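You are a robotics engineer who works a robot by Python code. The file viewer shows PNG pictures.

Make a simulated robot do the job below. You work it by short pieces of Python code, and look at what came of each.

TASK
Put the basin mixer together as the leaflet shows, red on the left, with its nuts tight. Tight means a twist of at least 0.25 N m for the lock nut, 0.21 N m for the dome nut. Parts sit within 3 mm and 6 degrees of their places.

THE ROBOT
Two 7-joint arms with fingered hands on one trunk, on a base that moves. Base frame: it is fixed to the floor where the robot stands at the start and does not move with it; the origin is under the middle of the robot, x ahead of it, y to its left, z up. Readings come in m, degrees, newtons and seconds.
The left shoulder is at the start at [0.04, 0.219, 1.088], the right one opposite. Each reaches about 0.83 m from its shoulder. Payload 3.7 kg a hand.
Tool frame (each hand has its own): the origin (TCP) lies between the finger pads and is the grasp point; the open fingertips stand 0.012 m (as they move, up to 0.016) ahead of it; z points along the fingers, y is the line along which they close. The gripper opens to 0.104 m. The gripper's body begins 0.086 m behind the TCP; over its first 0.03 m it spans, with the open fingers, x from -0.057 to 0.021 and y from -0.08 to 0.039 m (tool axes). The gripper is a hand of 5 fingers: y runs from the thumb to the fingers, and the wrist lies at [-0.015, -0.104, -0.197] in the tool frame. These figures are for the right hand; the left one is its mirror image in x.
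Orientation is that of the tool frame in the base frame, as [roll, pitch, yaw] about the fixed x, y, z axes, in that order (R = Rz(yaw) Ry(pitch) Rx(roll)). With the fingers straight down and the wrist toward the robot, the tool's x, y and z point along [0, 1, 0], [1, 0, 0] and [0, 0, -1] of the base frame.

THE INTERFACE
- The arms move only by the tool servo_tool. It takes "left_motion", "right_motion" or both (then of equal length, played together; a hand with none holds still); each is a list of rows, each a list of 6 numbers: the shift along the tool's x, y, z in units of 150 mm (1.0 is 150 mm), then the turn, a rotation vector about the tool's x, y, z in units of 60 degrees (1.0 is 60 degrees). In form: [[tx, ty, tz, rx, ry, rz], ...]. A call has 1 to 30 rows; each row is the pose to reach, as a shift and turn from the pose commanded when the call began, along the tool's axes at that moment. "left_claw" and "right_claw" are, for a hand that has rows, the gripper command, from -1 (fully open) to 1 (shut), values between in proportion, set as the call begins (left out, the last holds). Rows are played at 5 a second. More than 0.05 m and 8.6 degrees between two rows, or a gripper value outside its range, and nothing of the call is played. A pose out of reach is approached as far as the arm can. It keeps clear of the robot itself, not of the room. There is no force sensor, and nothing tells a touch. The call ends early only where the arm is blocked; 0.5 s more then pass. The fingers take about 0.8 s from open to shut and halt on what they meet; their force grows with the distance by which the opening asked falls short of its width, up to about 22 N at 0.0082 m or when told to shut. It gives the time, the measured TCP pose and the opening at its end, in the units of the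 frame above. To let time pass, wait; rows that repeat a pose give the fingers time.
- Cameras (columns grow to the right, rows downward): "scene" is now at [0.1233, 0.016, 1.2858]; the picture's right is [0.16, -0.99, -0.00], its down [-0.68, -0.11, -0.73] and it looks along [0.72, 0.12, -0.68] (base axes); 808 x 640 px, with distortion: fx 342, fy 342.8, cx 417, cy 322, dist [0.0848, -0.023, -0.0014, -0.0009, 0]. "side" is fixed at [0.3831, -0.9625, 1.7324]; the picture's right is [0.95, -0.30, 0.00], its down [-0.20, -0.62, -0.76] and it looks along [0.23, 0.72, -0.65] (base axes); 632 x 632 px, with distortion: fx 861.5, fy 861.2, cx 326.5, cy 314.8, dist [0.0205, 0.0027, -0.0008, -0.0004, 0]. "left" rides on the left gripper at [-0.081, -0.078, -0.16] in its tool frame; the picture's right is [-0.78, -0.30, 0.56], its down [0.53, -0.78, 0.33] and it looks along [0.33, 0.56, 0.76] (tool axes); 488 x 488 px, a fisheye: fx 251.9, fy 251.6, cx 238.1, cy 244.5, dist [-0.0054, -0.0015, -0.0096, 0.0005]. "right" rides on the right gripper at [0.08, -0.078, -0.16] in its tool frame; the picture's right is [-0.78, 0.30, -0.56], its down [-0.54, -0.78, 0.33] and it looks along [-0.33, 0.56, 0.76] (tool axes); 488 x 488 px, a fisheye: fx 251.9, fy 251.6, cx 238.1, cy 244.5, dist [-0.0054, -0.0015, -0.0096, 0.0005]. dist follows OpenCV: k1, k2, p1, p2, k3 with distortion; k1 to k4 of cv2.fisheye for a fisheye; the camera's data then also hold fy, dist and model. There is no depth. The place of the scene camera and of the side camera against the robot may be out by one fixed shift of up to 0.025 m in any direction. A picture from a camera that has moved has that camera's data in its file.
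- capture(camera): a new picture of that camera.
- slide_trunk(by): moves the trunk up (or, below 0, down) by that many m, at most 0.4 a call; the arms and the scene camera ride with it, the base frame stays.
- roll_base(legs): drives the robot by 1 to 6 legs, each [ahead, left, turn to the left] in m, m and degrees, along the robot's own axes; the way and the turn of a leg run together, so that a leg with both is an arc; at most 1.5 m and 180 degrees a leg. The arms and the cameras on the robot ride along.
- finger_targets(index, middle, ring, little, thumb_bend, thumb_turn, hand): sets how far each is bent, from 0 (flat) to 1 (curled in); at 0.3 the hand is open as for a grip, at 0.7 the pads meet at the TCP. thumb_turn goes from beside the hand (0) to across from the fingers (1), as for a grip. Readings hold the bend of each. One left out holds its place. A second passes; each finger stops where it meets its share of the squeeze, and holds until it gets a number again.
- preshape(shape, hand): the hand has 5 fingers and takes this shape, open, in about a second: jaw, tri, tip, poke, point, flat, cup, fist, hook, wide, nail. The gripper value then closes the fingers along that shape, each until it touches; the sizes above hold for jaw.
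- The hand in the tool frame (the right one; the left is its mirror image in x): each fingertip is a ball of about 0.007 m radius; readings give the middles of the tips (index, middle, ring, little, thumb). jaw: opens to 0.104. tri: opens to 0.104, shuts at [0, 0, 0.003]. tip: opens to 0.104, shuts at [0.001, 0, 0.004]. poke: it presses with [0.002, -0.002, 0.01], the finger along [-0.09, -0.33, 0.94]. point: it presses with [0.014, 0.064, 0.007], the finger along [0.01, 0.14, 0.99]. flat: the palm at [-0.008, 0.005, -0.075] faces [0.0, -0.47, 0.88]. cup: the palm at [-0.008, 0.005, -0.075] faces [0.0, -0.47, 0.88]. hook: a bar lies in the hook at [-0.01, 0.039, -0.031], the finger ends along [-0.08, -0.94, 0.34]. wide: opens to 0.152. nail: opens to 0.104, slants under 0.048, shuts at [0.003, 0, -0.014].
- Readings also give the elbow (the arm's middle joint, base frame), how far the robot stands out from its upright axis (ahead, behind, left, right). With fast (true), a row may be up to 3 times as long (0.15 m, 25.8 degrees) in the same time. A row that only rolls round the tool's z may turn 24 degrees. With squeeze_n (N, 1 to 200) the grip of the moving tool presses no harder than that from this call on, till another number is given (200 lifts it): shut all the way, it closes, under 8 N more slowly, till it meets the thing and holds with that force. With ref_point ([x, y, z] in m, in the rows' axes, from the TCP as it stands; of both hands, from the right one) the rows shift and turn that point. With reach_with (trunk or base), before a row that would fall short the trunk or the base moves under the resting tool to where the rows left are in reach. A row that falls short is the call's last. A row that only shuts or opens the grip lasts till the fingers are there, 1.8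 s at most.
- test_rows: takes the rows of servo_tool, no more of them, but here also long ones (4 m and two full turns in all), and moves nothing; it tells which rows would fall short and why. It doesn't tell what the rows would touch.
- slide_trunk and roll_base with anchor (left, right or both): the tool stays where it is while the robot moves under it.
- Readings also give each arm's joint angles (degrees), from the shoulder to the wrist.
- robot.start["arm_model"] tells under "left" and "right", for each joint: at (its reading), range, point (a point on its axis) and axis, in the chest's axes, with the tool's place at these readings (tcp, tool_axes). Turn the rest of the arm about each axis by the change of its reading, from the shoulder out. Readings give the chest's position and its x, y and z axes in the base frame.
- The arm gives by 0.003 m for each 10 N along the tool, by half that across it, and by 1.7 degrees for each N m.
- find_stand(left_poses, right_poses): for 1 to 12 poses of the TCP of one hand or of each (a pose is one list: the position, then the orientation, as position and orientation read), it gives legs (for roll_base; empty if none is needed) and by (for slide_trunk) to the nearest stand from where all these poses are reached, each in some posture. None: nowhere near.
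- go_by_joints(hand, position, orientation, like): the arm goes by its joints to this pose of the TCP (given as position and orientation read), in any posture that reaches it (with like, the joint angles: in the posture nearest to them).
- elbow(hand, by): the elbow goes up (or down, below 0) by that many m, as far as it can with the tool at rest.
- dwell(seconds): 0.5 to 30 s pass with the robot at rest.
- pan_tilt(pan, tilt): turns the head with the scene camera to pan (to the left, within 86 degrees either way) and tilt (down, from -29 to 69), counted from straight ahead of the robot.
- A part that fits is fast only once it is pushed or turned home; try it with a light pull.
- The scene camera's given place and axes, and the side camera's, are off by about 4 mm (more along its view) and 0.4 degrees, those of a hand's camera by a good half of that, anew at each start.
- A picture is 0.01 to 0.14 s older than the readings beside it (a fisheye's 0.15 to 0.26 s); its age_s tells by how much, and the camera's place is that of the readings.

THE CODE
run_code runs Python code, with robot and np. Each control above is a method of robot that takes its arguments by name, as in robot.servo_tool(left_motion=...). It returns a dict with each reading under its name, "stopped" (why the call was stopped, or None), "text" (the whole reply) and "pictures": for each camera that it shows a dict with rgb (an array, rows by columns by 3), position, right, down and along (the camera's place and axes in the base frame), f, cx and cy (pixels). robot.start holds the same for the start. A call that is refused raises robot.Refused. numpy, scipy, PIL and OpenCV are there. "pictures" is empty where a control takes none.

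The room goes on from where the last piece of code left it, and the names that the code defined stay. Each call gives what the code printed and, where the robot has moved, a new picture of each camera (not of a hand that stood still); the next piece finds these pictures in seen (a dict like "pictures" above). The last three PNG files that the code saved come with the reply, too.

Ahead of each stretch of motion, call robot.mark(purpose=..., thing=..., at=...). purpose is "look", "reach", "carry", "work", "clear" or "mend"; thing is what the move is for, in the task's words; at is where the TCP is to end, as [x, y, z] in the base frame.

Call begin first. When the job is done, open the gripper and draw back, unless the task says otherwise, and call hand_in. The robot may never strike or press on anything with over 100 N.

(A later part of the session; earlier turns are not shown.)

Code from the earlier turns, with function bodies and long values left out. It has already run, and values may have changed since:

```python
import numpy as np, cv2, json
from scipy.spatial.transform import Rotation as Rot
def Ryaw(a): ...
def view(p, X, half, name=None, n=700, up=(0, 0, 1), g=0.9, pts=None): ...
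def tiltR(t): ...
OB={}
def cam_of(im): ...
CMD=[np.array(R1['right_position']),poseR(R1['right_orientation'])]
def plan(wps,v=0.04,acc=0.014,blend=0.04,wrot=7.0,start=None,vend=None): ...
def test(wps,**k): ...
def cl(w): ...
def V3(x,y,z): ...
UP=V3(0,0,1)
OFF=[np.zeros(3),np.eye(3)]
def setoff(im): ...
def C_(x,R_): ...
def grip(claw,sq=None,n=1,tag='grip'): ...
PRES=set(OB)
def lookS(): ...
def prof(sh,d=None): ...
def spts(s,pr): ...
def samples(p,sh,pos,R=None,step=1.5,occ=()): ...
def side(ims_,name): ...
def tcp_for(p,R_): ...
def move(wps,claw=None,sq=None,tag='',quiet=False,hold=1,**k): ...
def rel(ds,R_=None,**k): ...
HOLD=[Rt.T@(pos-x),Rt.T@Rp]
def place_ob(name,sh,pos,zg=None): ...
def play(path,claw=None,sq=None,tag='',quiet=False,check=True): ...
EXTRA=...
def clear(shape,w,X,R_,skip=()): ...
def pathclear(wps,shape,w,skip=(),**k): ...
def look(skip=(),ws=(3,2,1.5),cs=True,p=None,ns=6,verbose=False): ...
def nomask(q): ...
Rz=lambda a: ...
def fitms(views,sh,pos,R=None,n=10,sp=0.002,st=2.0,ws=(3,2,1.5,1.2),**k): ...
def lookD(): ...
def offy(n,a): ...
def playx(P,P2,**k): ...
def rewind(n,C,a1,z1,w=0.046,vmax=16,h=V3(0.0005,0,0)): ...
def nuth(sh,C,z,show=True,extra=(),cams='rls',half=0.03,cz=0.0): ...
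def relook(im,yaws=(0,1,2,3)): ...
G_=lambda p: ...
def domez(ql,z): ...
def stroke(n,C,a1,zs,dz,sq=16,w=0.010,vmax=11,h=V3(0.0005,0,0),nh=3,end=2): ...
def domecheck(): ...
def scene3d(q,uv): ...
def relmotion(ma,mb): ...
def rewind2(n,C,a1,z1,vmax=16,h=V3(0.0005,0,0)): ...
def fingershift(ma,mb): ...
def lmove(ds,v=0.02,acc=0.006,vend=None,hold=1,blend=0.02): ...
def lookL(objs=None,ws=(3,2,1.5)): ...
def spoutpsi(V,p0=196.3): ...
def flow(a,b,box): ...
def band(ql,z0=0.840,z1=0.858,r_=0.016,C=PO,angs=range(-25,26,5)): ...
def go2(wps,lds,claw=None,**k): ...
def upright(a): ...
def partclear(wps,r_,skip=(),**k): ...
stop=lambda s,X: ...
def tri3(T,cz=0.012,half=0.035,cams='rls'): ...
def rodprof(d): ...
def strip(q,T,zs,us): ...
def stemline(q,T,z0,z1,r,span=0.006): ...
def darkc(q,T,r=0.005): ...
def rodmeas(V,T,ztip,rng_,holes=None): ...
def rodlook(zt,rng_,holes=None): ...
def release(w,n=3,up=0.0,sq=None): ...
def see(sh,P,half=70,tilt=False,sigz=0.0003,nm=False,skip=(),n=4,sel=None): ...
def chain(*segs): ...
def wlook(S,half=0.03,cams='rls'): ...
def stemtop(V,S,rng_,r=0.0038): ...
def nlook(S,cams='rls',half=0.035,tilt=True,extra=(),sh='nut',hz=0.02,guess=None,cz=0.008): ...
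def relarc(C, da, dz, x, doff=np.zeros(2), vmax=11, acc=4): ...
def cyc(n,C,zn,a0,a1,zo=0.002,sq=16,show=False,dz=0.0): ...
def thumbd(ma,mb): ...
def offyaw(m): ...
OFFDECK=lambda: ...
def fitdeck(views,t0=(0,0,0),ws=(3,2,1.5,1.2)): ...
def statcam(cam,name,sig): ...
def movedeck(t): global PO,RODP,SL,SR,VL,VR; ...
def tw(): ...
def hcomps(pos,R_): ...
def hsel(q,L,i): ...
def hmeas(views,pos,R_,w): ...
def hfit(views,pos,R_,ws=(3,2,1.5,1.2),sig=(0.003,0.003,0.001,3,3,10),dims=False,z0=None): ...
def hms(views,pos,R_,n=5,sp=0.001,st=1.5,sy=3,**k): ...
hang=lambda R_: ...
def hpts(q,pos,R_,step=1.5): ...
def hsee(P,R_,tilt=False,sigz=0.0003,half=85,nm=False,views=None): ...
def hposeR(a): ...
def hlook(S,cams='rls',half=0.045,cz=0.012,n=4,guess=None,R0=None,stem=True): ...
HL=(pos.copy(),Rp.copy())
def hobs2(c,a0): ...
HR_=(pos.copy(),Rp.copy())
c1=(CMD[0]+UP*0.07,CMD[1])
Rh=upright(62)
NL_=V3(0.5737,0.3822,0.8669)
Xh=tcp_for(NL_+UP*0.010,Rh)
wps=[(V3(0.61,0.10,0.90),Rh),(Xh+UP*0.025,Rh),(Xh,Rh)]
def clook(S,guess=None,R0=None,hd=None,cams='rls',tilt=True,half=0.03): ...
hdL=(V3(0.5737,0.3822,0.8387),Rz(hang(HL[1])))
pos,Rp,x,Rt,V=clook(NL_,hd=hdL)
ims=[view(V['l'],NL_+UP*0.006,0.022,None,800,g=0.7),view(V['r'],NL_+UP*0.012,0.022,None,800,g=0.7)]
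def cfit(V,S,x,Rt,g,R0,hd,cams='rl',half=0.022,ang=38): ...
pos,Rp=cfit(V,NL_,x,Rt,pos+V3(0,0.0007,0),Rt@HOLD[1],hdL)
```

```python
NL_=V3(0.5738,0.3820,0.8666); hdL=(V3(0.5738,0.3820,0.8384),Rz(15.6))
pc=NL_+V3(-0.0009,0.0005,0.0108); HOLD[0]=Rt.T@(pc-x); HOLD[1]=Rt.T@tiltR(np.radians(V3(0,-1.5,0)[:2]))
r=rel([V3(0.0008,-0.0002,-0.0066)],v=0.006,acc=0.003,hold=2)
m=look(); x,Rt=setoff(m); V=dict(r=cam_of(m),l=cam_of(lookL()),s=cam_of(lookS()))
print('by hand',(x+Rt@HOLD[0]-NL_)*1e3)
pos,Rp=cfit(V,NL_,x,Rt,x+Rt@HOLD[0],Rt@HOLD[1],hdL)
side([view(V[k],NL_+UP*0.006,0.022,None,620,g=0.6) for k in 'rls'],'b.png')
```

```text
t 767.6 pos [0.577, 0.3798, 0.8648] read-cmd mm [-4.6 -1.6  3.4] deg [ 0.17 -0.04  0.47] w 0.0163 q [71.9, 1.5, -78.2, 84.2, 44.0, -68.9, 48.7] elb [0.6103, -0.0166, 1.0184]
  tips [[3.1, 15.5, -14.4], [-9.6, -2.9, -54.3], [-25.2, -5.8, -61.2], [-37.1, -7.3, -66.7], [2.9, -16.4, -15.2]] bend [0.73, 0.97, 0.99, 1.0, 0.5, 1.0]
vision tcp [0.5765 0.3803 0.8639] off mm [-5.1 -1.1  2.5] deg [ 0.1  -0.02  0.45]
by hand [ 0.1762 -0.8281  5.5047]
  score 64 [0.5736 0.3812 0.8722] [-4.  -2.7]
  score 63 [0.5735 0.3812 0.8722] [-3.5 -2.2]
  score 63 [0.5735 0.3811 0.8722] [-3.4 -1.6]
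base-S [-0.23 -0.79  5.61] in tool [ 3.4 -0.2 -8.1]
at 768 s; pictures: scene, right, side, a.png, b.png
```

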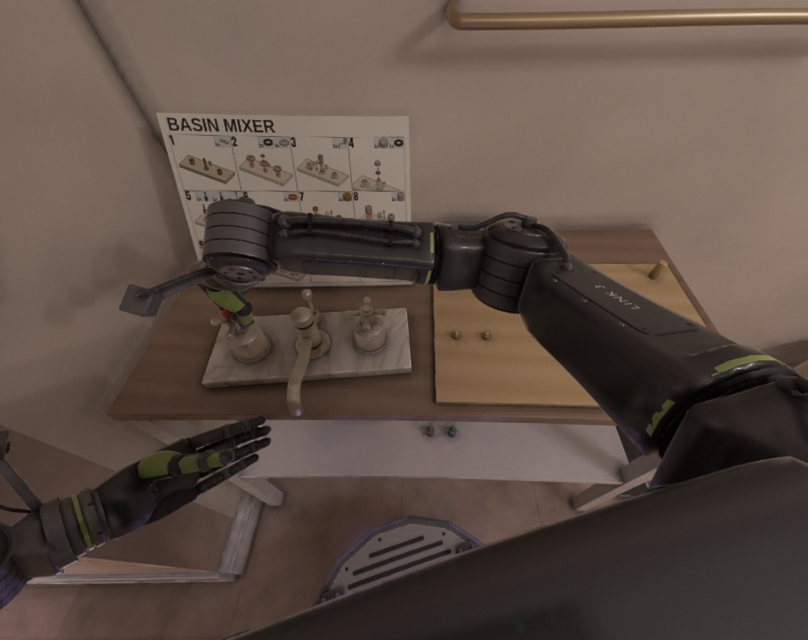

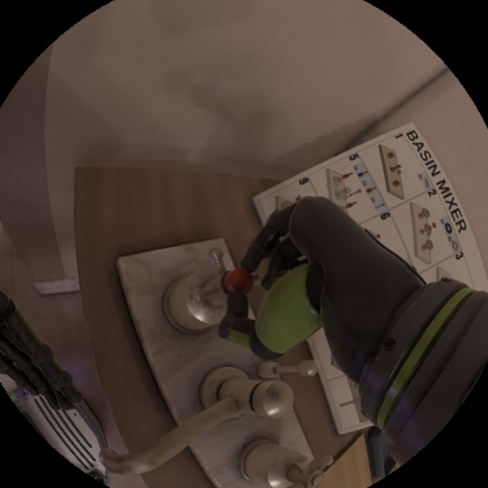

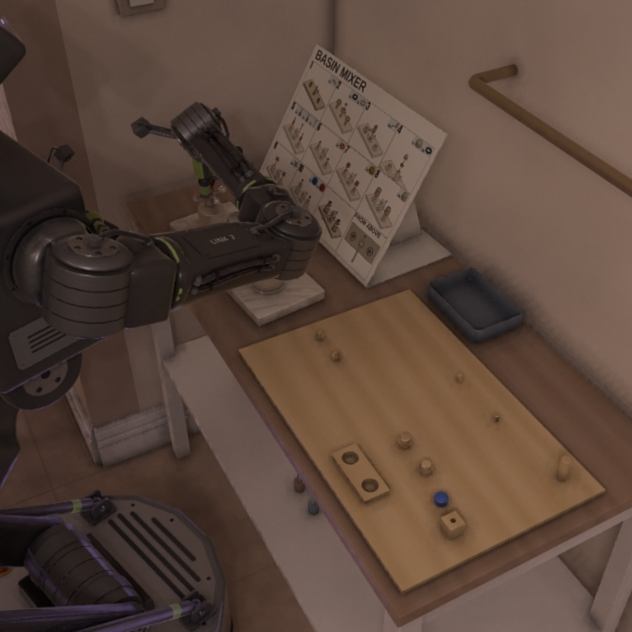

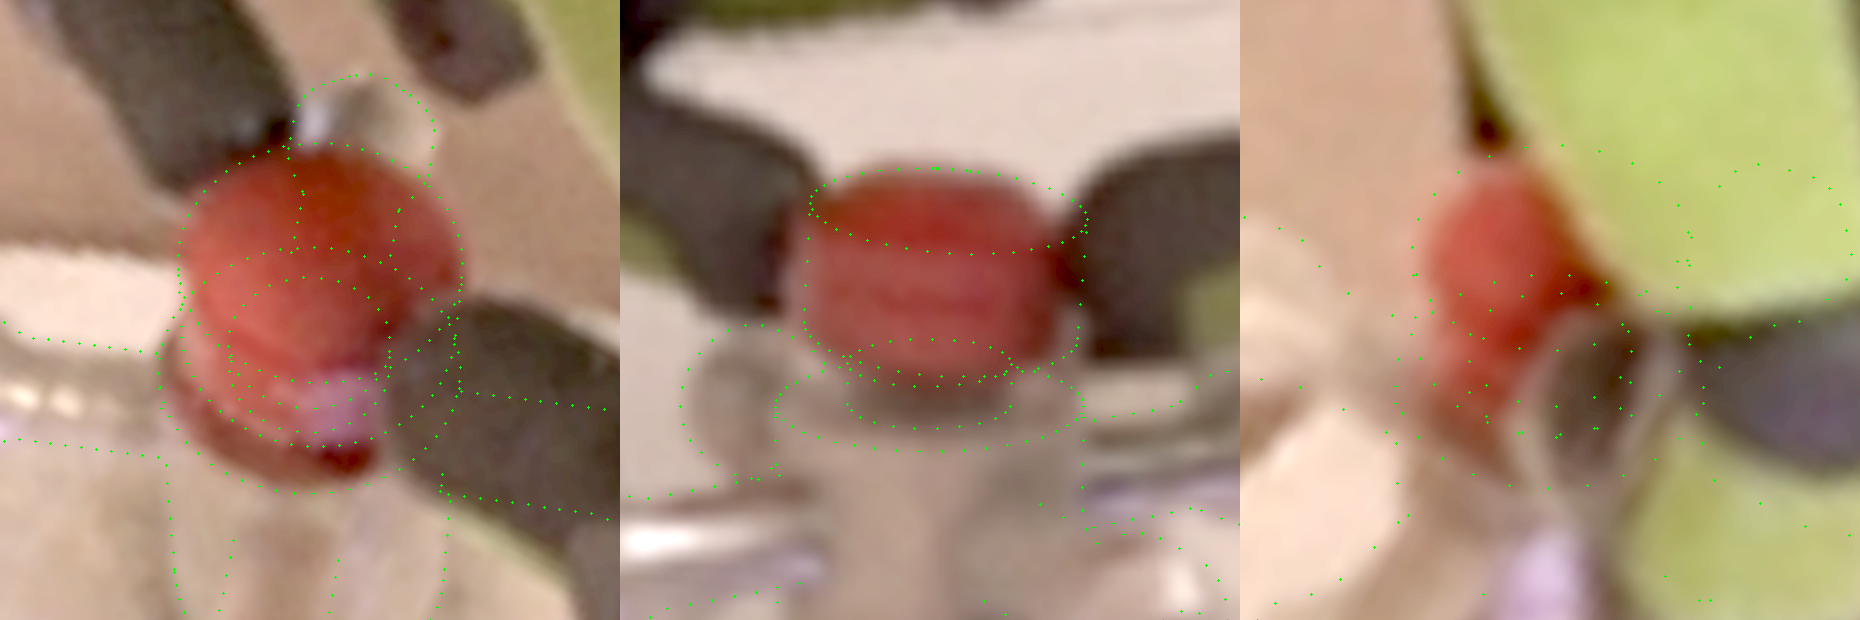

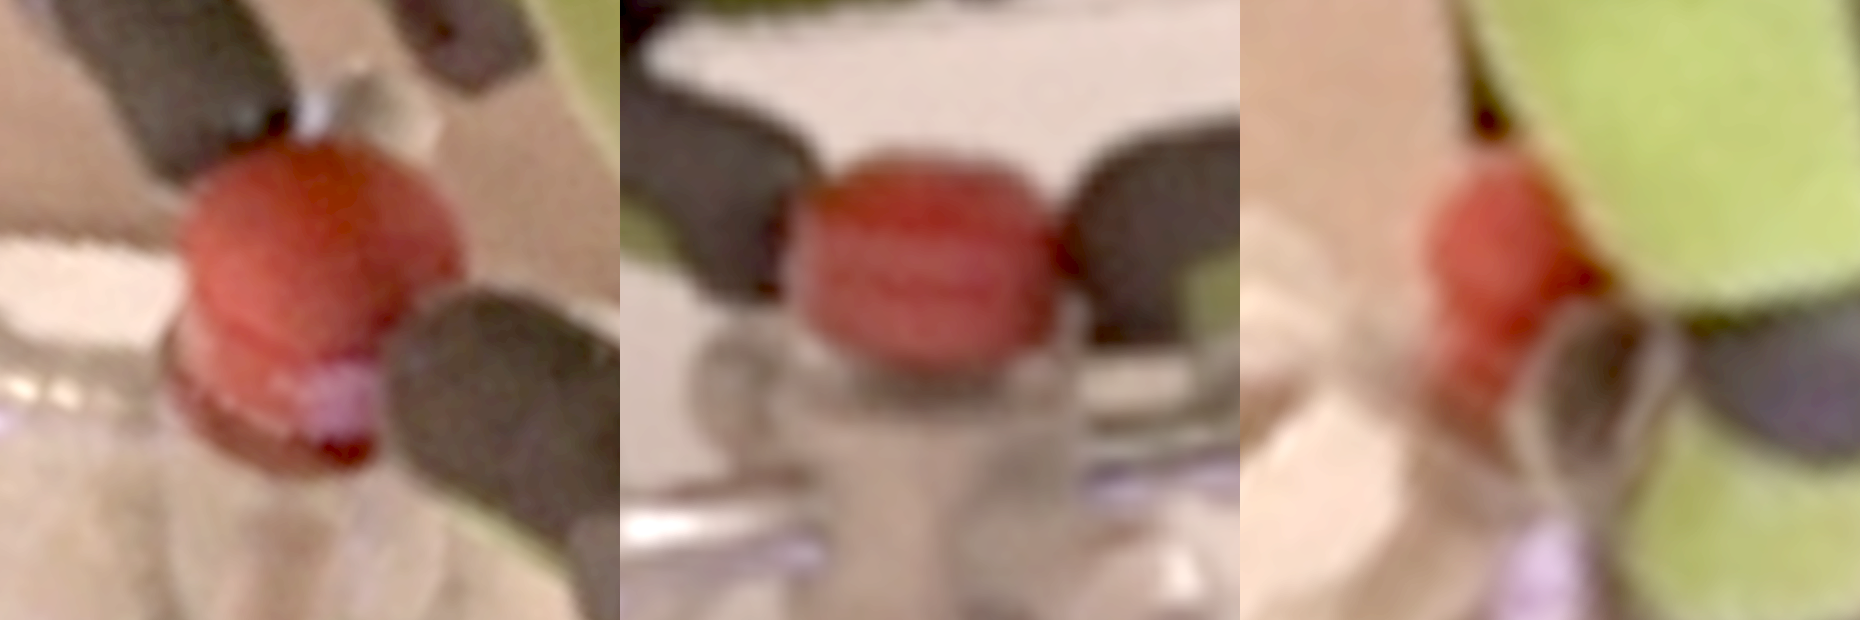

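```python
r=rel([V3(-0.0001,0.0001,-0.0062)],v=0.003,acc=0.002,hold=2)
m=look(); x,Rt=setoff(m); V=dict(r=cam_of(m),l=cam_of(lookL()),s=cam_of(lookS()))
print('by hand',(x+Rt@HOLD[0]-NL_)*1e3)
pos,Rp=cfit(V,NL_,x,Rt,x+Rt@HOLD[0],Rt@HOLD[1],hdL)
side([view(V[k],NL_+UP*0.006,0.022,None,620,g=0.6) for k in 'rls'],'b.png')
```

```text
t 769.3 pos [0.5763, 0.3812, 0.8609] read-cmd mm [-5.2 -0.3  5.7] deg [ 0.17 -0.04  0.47] w 0.0165 q [71.5, 1.4, -78.4, 83.8, 43.6, -68.4, 48.6] elb [0.6095, -0.0188, 1.0139]
  tips [[3.1, 15.5, -14.4], [-9.6, -2.9, -54.3], [-25.2, -5.8, -61.2], [-35.9, -6.2, -67.4], [2.9, -16.4, -15.2]] bend [0.73, 0.98, 0.99, 1.0, 0.5, 1.0]
vision tcp [0.5768 0.3806 0.8588] off mm [-4.7 -1.   3.6] deg [ 0.11 -0.06  0.44]
by hand [ 0.4802 -0.5775  0.3524]
  score 57 [0.5739 0.3815 0.8674] [-2.6 -1.5]
  score 57 [0.5736 0.3813 0.8674] [-2.3 -0.3]
  score 56 [0.5737 0.3814 0.8674] [-2.2 -0.4]
base-S [ 0.05 -0.46  0.76] in tool [ 3.5 -0.2 -8.4]
at 769 s; pictures: scene, right, side, a.png, b.png
```

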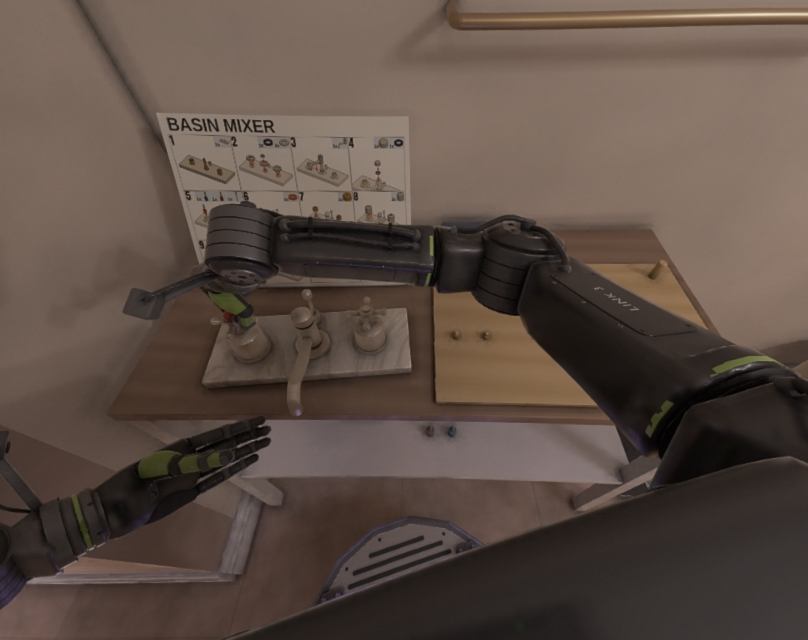

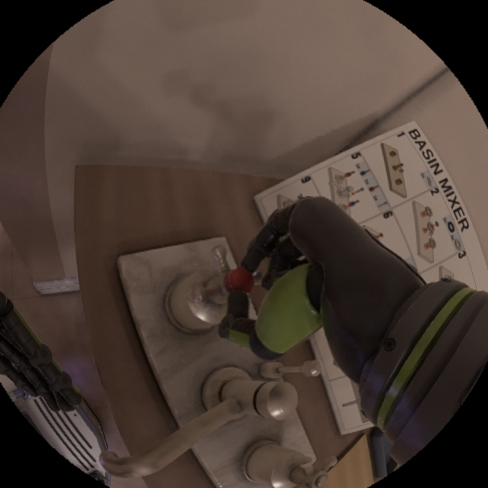

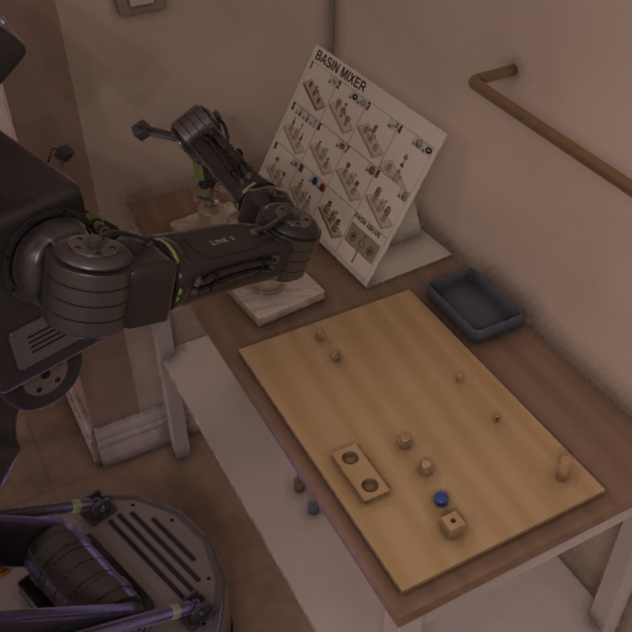

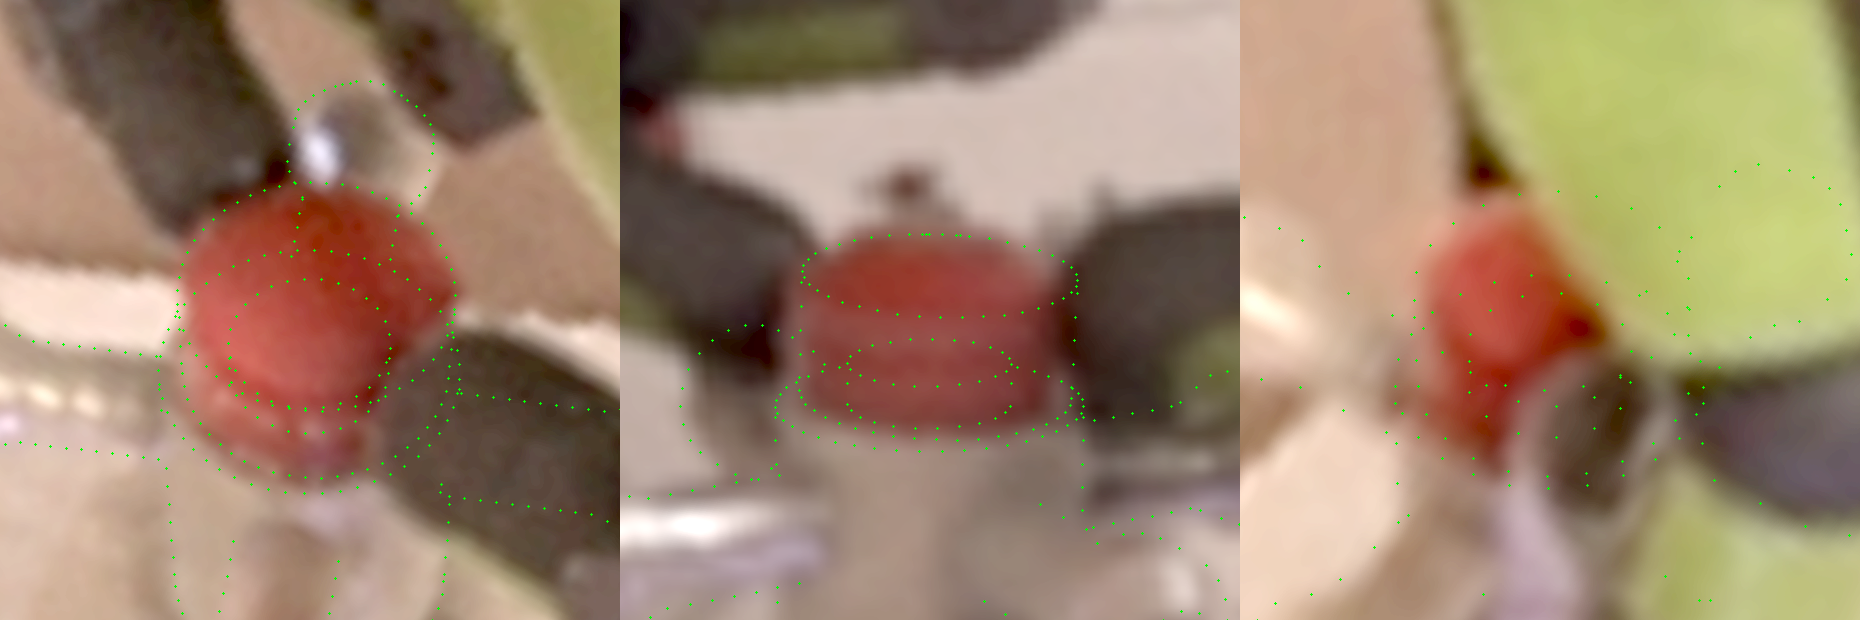

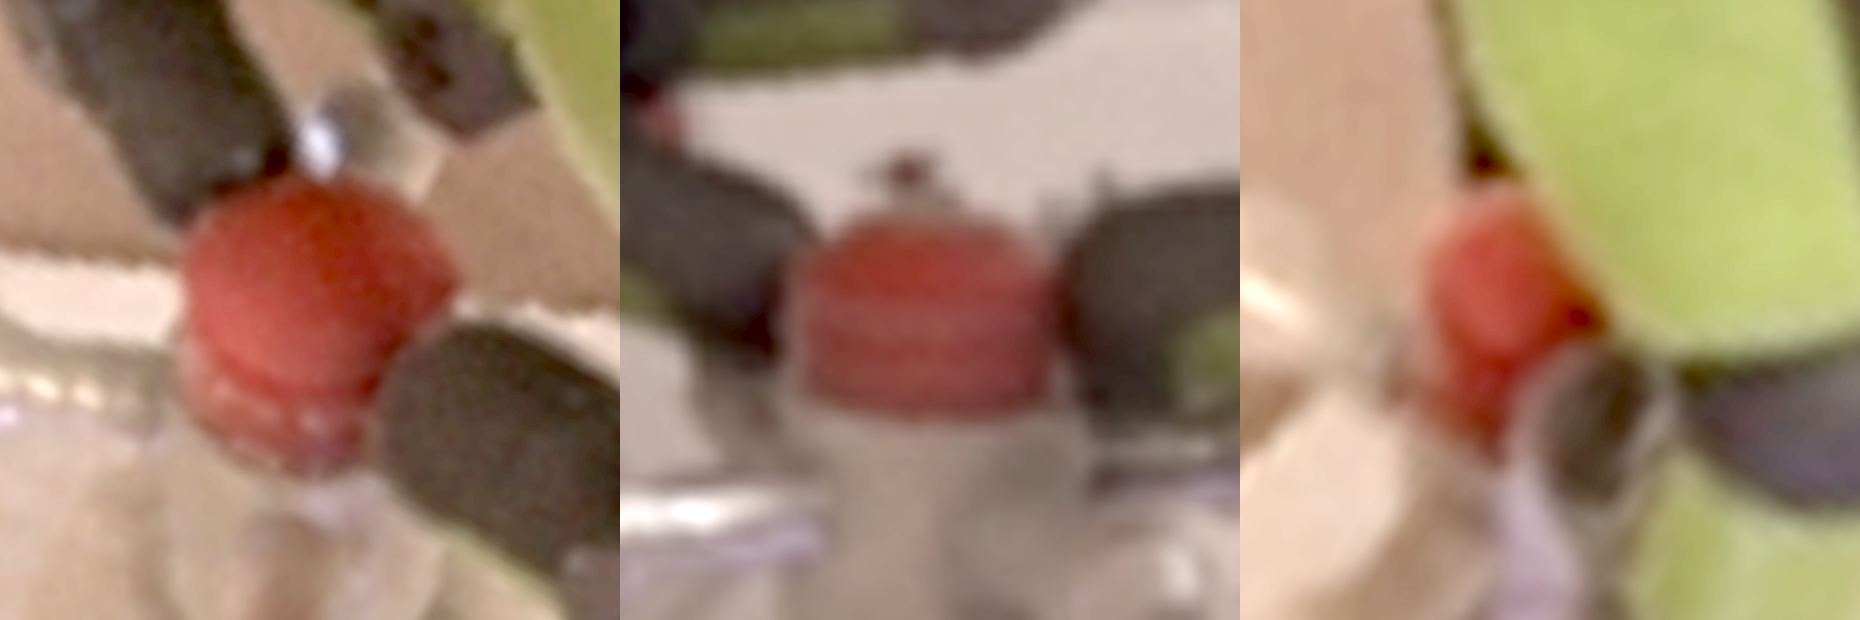

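```python
def presscap(S,x,over=0.004):
    z0=CMD[0].copy(); R_=CMD[1]
    zc=S[2]+0.0107-0.0065-0.0022      # commanded height at which the shut nails meet the cap's top
    A=V3(z0[0],z0[1],zc+0.004); B=V3(z0[0],z0[1],zc-over)
    P=[(z0+UP*0.0005,R_),(z0+UP*0.001,R_)]+plan([(A,R_)],v=0.008,acc=0.005,start=[z0+UP*0.001,R_])
    play(P,claw=cl(0.028),sq=10,quiet=True)
    P=[(A,R_)]*2+plan([(B,R_)],v=0.003,acc=0.003)+[(B,R_)]*2
    return play(P,claw=cl(0.002),sq=10)
robot.mark(purpose='work',thing='red cap',at=[float(x[0]),float(x[1]),0.8708])
r=presscap(NL_,x)
m=look(); x,Rt=setoff(m); V=dict(r=cam_of(m),l=cam_of(lookL()),s=cam_of(lookS()))
ph,Rh_=hms([nomask(V[k]) for k in 'rls'],hdL[0],hdL[1],n=4,sp=0.0005,st=0.5,sy=1,sig=(0.002,0.002,0.001,1,1,4),ws=(2,1.5,1.2))
pos,Rp=cfit(V,NL_,x,Rt,NL_+UP*0.0003,np.eye(3),hdL,ang=5)
side([view(V[k],NL_+UP*0.0,0.04,None,620,g=0.6) for k in 'rls'],'b.png')
```

```text
t 774.6 pos [0.5764, 0.3812, 0.8726] read-cmd mm [-5.1 -0.3  8. ] deg [ 0.44 -0.18  0.45] w 0.0 q [72.2, 1.3, -77.5, 84.2, 44.2, -69.4, 48.3] elb [0.6119, -0.0149, 1.021]
  tips [[3.9, 3.1, -13.9], [-7.7, -2.6, -58.9], [-24.6, -5.9, -64.5], [-37.0, -6.1, -70.1], [1.7, -6.4, -16.6]] bend [0.77, 1.0, 1.0, 1.0, 0.5, 1.0]
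vision tcp [0.5761 0.3811 0.8703] off mm [-5.4 -0.4  5.7] deg [ 0.4  -0.07  0.59]
  score 276 [0.5736 0.3823 0.8381] tilt [ 0.8 -0.5] arms at 15.5
  score 276 [0.5737 0.3823 0.8381] tilt [ 0.6 -0.6] arms at 15.5
  score 275 [0.5736 0.3823 0.8383] tilt [ 0.9 -0.8] arms at 15.6
  score 85 [0.573  0.3818 0.8668] [ 3.2 -0.8]
  score 84 [0.573  0.3817 0.8669] [ 2.8 -0. ]
  score 84 [0.5731 0.3817 0.8669] [ 2.7 -0. ]
base-S [-0.76 -0.17  0.19] in tool [ 2.8 -1.   3.6]
at 775 s; pictures: scene, right, side, a.png, b.png
```

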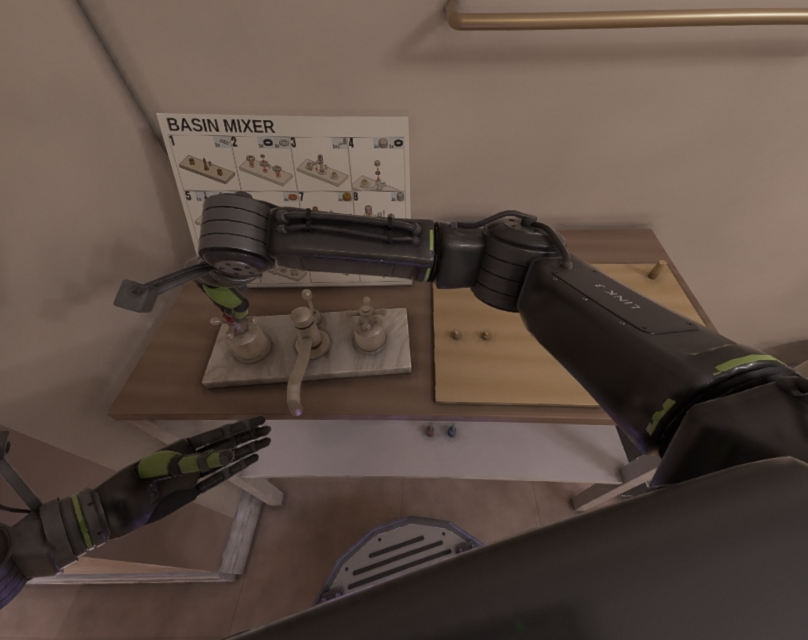

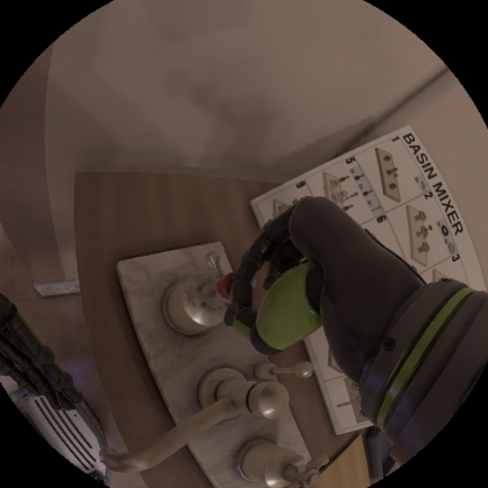

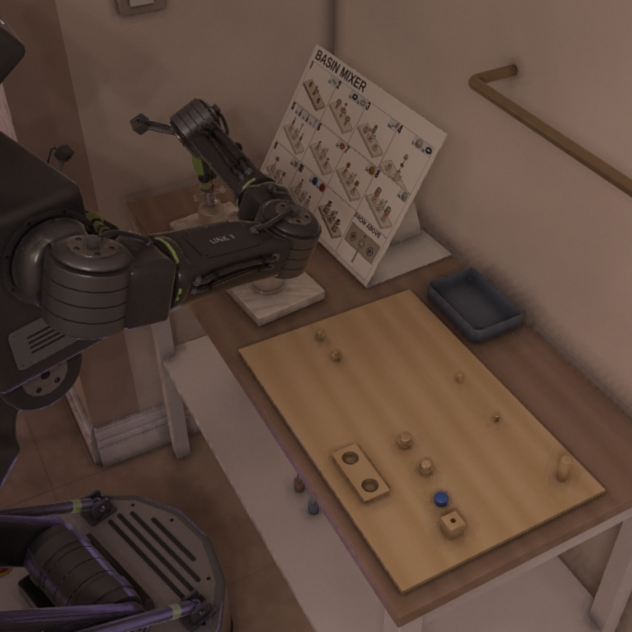

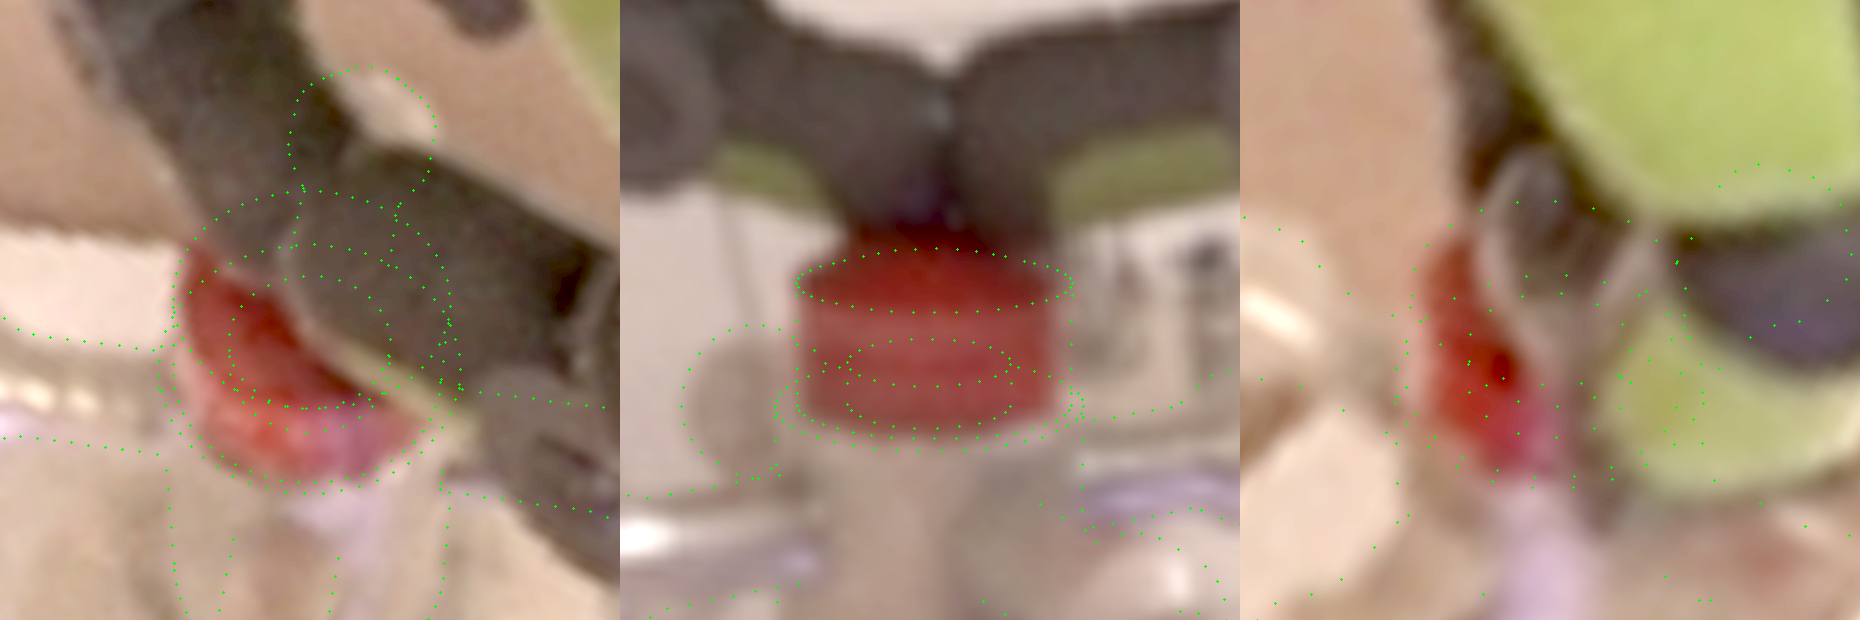

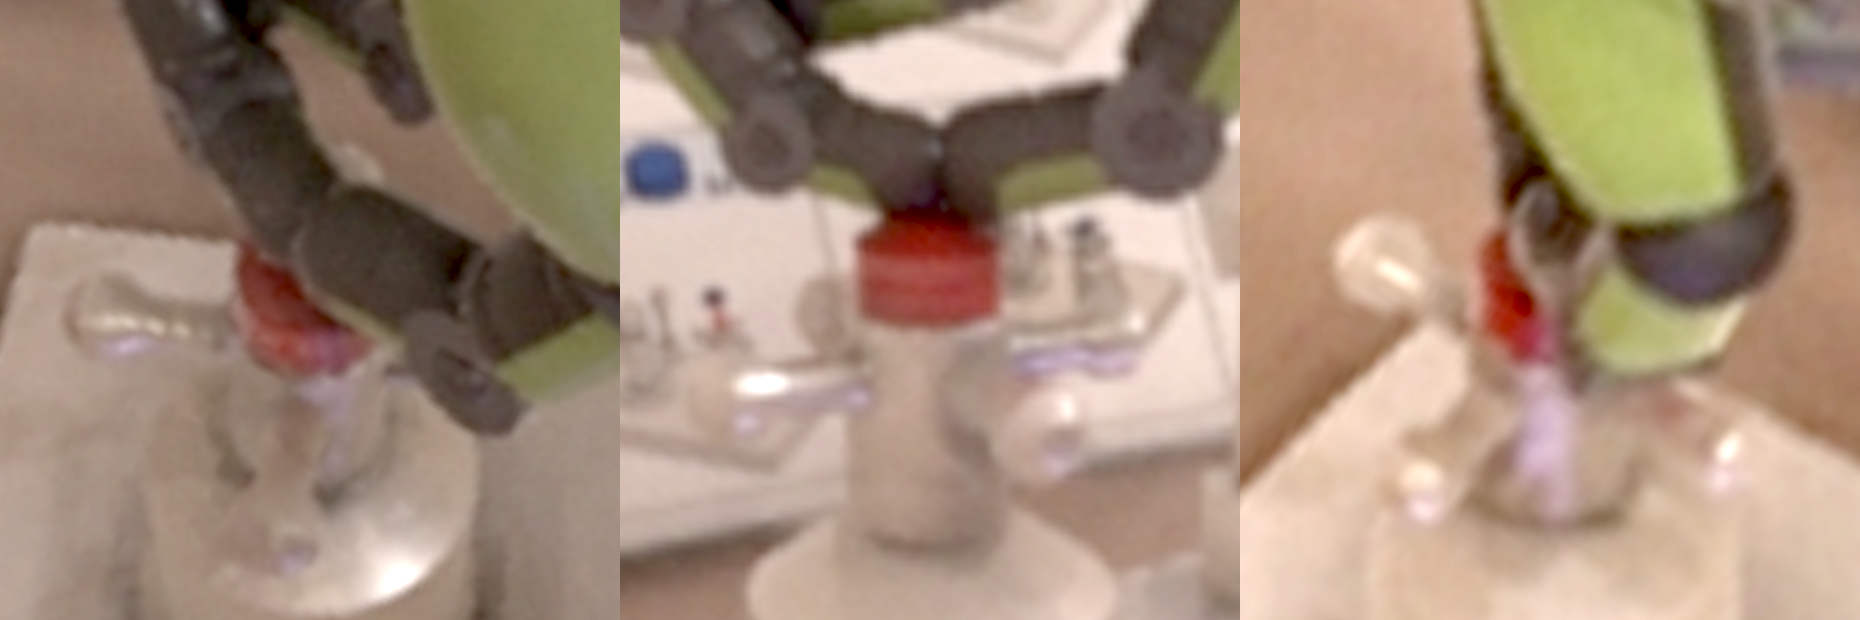

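```python
place_ob('capLp','cap',NL_); PRES.discard('capLp'); EXTRA['hL'].append((NL_[:2].copy(),0.01,0.8775))
CP=OB['capB']['pos'].copy(); HC=V3(0.0026,-0.0003,-0.0063)
Rg=Ryaw(25); X0=CP-Rg@HC
for w in(0.032,0.016): print(clear('nail',w,X0,Rg,skip=('mat','capB')))
x0=x.copy(); up1=(CMD[0]+UP*0.014,CMD[1]); up2=(CMD[0]+UP*0.045,CMD[1])
OFF[0]=V3(0.0005,-0.0008,0.0012); OFF[1]=Rot.from_rotvec(np.radians([0.25,-0.2,0.45])).as_matrix()
wps=[(V3(0.70,0.02,0.90),Ryaw(42)),(X0+UP*0.07,Rg),(X0+UP*0.018,Rg)]
pathclear([(up2[0]+OFF[0],up2[1])]+wps,'nail',0.032,skip=('hL','cL','shL','mat'))
t=test([up2]+[C_(*w) for w in wps]+[C_(X0-UP*0.003,Rg)])
assert 'every row is in reach' in t
robot.mark(purpose='clear',thing='red cap',at=[float(x0[0]),float(x0[1]),float(x0[2]+0.04)])
P1=plan([up1],v=0.01,acc=0.008,vend=0.02); play(P1,quiet=True)
robot.mark(purpose='reach',thing='blue cap',at=[float(v) for v in X0])
r=move([up2]+[C_(*w) for w in wps],claw=cl(0.032),hold=2,vend=0.012)
pos,x,Rt,h,m=see('cap',CP,half=50,skip=('capB',),nm=True)
```

```text
(7.6, 'rodblk')
(7.6, 'rodblk')
path clearance (12.6, 'capB') at [ 0.742  -0.3284  0.7774] 102 103
24 rows: every row is in reach
right fingertips at the last pose, as now bent (base frame): [[0.743, -0.323, 0.772], [0.744, -0.336, 0.817], [0.747, -0.353, 0.823], [0.753, -0.364, 0.828], [0.735, -0.329, 0.774]]
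t 781.4 pos [0.743, -0.3296, 0.7794] read-cmd mm [ 1.  -1.2  2. ] deg [0.26 0.02 0.65] w 0.0319 q [49.5, 106.2, -88.0, 104.7, 92.0, -14.6, -0.1] elb [0.4401, -0.4665, 1.1589]
  tips [[1.9, 22.9, -13.8], [-8.9, -4.4, -47.4], [-25.2, -7.5, -56.0], [-37.3, -8.4, -62.1], [1.0, -24.0, -15.1]] bend [0.7, 0.93, 0.95, 0.96, 0.5, 1.0]
vision tcp [ 0.7439 -0.3303  0.7792] off mm [ 2.  -2.   1.8] deg [0.32 0.09 0.74]
  score 65 [ 0.7413 -0.327   0.7669] [ 0. -0.]
  score 65 [ 0.7413 -0.327   0.7669] [0. 0.]
  score 65 [ 0.7413 -0.327   0.7669] [ 0. -0.]
in tool [ 4.1 -0.9 12.3]
at 781 s; pictures: scene, right, side, a.png
```

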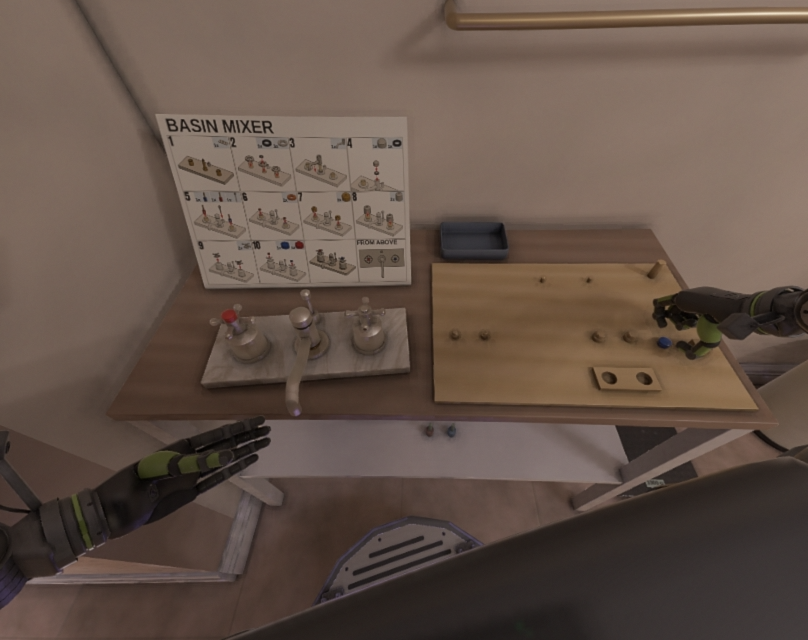

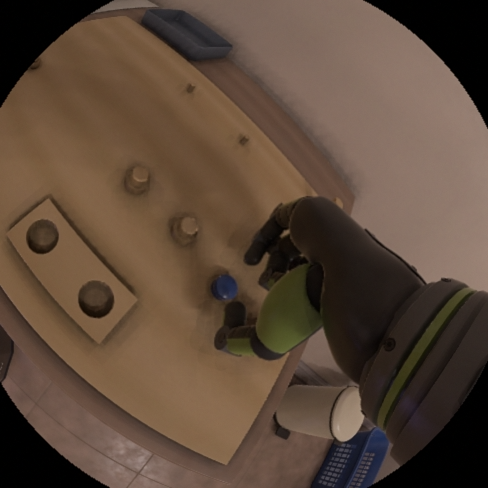

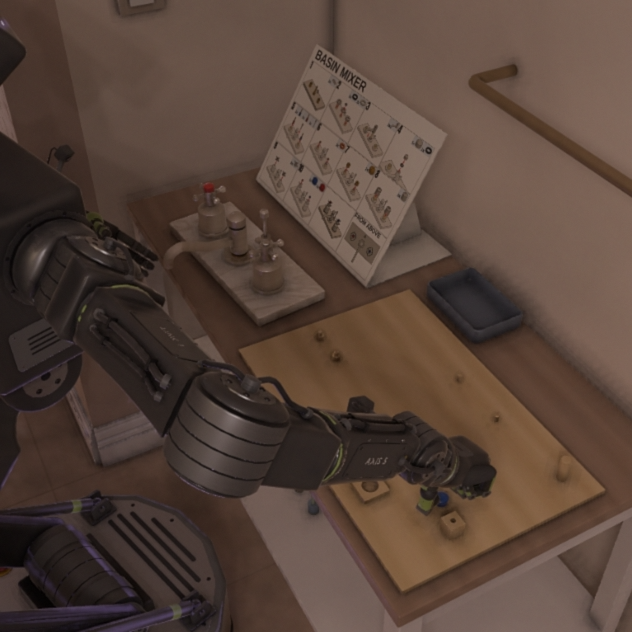

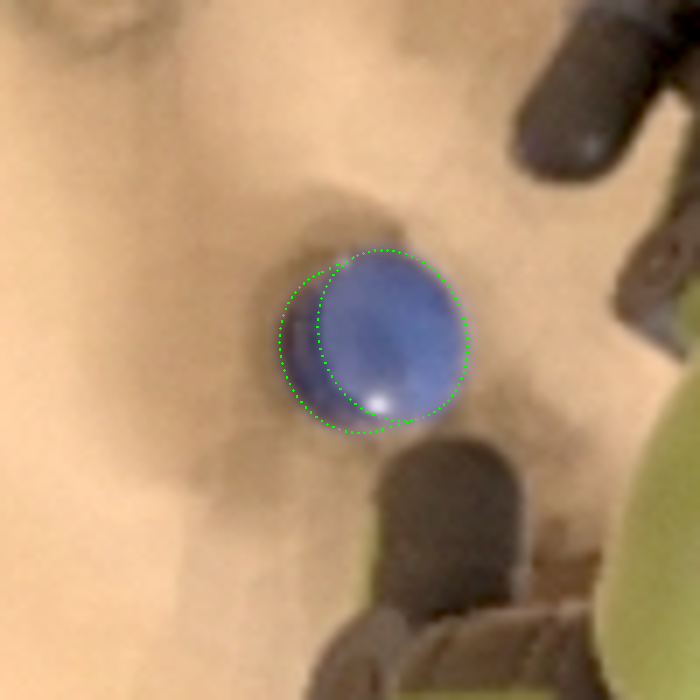

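```python
CP=pos.copy(); HC=V3(0.0025,-0.0008,-0.0072)
d=(pos-Rt@HC)-x; print(d)
dxy=d*V3(0.8,0.5,0)
r=rel([dxy+UP*d[2]*0.5,dxy+UP*(d[2]-0.0005)],v=0.008,acc=0.004,blend=0.004,hold=2)
pos,x,Rt,h,m=see('cap',CP,half=50,skip=('capB',),nm=True)
if abs(h[0]-0.0026)<0.0011 and abs(h[1]+0.0008)<0.002 and h[2]<-0.0063:
    r=grip(cl(0.008),sq=5,n=5)
    pos,x,Rt,h,m=see('cap',pos,half=50,skip=('capB',),nm=True,sigz=0.0006)
```

```text
[-0.0009  0.0014 -0.0195]
t 782.9 pos [0.7424, -0.3268, 0.7596] read-cmd mm [1.1 0.9 2.2] deg [ 0.3  -0.07  0.65] w 0.0321 q [47.9, 104.2, -89.5, 103.5, 87.3, -11.4, 4.3] elb [0.449, -0.4628, 1.1549]
  tips [[1.9, 22.9, -13.8], [-8.9, -4.4, -47.4], [-25.2, -7.5, -56.0], [-37.3, -8.4, -62.1], [1.0, -24.0, -15.1]] bend [0.7, 0.93, 0.95, 0.96, 0.5, 1.0]
vision tcp [ 0.7438 -0.3279  0.7595] off mm [ 2.5 -0.2  2.2] deg [ 0.41 -0.12  0.69]
  score 66 [ 0.7409 -0.3275  0.7668] [ 0. -0.]
  score 65 [ 0.7408 -0.3275  0.7669] [ 0. -0.]
  score 65 [ 0.7408 -0.3276  0.7669] [ 0. -0.]
in tool [ 1.6 -2.5 -7.3]
t 784.4 pos [0.7427, -0.3264, 0.7595] read-cmd mm [1.4 1.3 2.1] deg [ 0.3  -0.07  0.65] w 0.0171 q [47.9, 104.1, -89.5, 103.5, 87.6, -11.4, 4.0] elb [0.4482, -0.4611, 1.1519]
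  tips [[2.8, 16.1, -14.0], [-9.1, -4.0, -55.9], [-25.0, -5.5, -62.3], [-35.6, -6.7, -67.9], [1.8, -16.3, -15.2]] bend [0.73, 0.99, 1.0, 1.0, 0.5, 1.0]
vision tcp [ 0.744  -0.3273  0.7594] off mm [2.8 0.4 2.1] deg [ 0.43 -0.11  0.74]
  score 55 [ 0.7441 -0.3255  0.7668] [ 0. -0.]
  score 55 [ 0.7441 -0.3254  0.7669] [ 0. -0.]
  score 55 [ 0.7441 -0.3254  0.7669] [ 0. -0.]
in tool [ 1.6  0.9 -7.4]
at 784 s; pictures: scene, right, side, a.png
```

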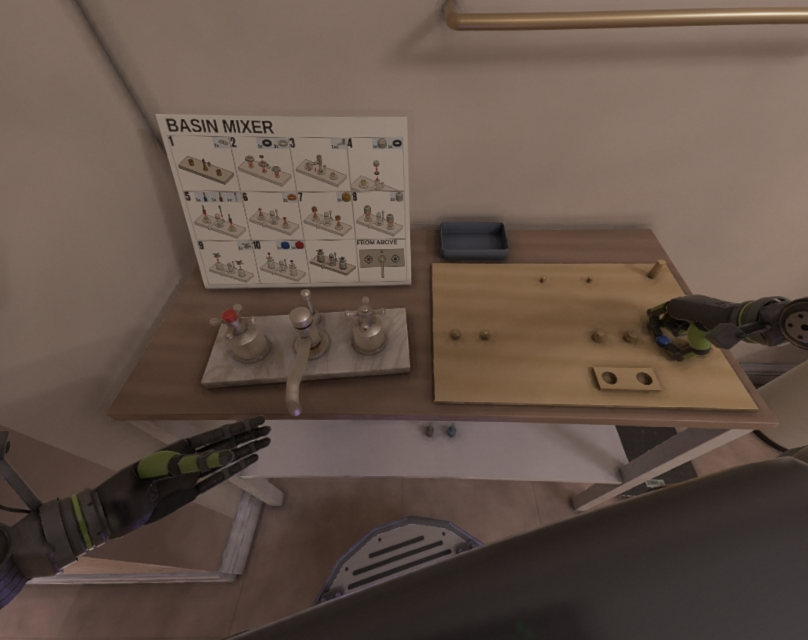

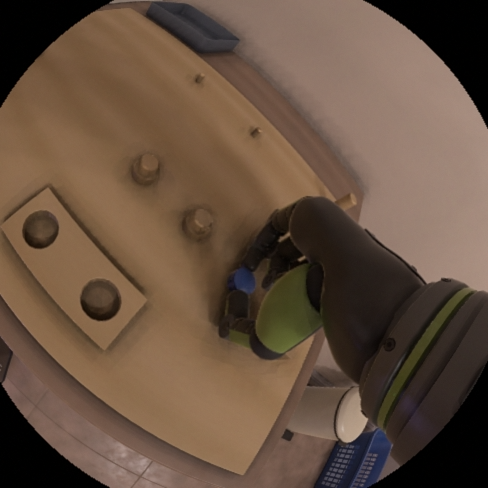

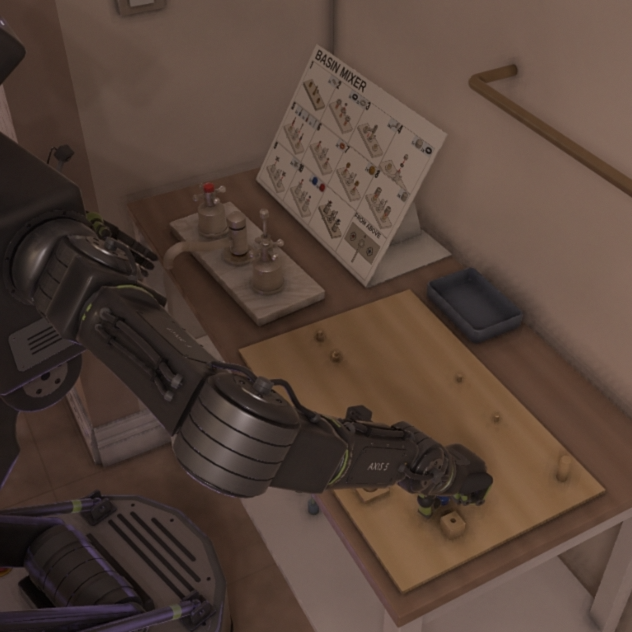

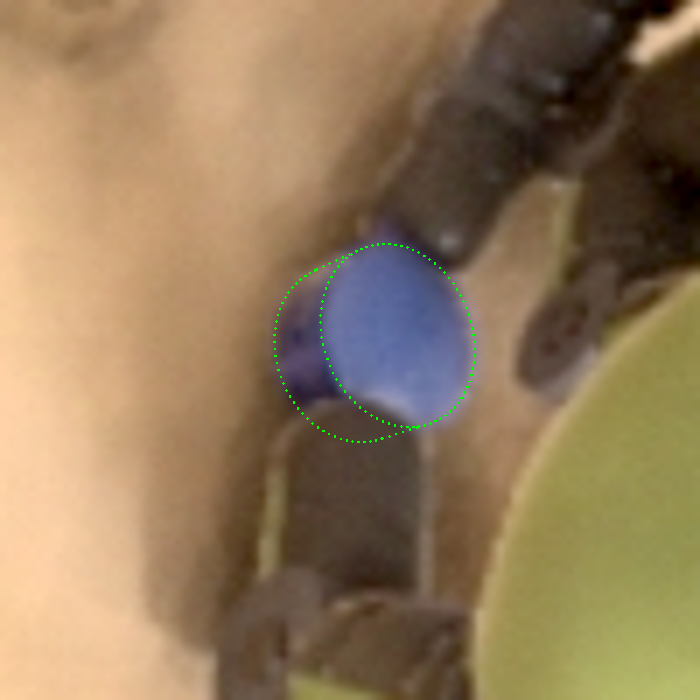

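```python
HOLD[0]=h.copy(); HOLD[1]=Rt.T.copy(); PRES.discard('capB')
NR_=V3(0.6317,0.1863,0.8667); hdR=(V3(0.6317,0.1863,0.8385),Rz(hang(HR_[1])))
robot.mark(purpose='carry',thing='blue cap',at=[float(NR_[0]),float(NR_[1]),float(NR_[2]-0.008)])
r=rel([UP*0.03],v=0.008,acc=0.005,hold=1)
m=look(); x,Rt=setoff(m); q=cam_of(m); VD=cam_of(lookD()); VS=cam_of(lookS())
pos,Rp=fitms([nomask(q),nomask(VS)],'cap',x+Rt@HOLD[0],R=Rt@HOLD[1],n=8,sp=0.0008,st=3,tilt=True,sigz=0.001,sigt=6,sigxy=0.002,ws=(2.5,2,1.5,1.2))
print(Rt.T@(pos-x)*1e3)
side([view(v_,pos+UP*0.005,0.025,None,560,g=0.6,pts=spts(samples(v_,'cap',pos,Rp,step=1.5),prof('cap'))[0]@Rp.T+pos) for v_ in (q,VD,VS)],'a.png')
```

```text
t 785.8 pos [0.7411, -0.3287, 0.7899] read-cmd mm [-0.2 -1.   2.5] deg [0.26 0.02 0.65] w 0.0168 q [50.0, 108.0, -86.6, 106.3, 92.6, -16.5, -0.3] elb [0.4301, -0.4657, 1.1605]
  tips [[3.9, 14.8, -13.7], [-8.6, -3.2, -55.9], [-25.0, -5.5, -62.3], [-37.5, -6.5, -68.6], [2.5, -16.4, -15.7]] bend [0.73, 0.99, 1.0, 1.0, 0.5, 1.0]
vision tcp [ 0.7426 -0.3288  0.7868] off mm [ 1.3 -1.1 -0.6] deg [0.3  0.09 0.74]
  score 76 [ 0.7416 -0.3267  0.7951] [4.2 2.4]
  score 76 [ 0.7418 -0.3267  0.7949] [4.  2.3]
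  score 76 [ 0.7418 -0.3267  0.7949] [3.9 2.3]
[ 2.3239  0.0089 -8.2985]
at 786 s; pictures: scene, right, side, a.png
```

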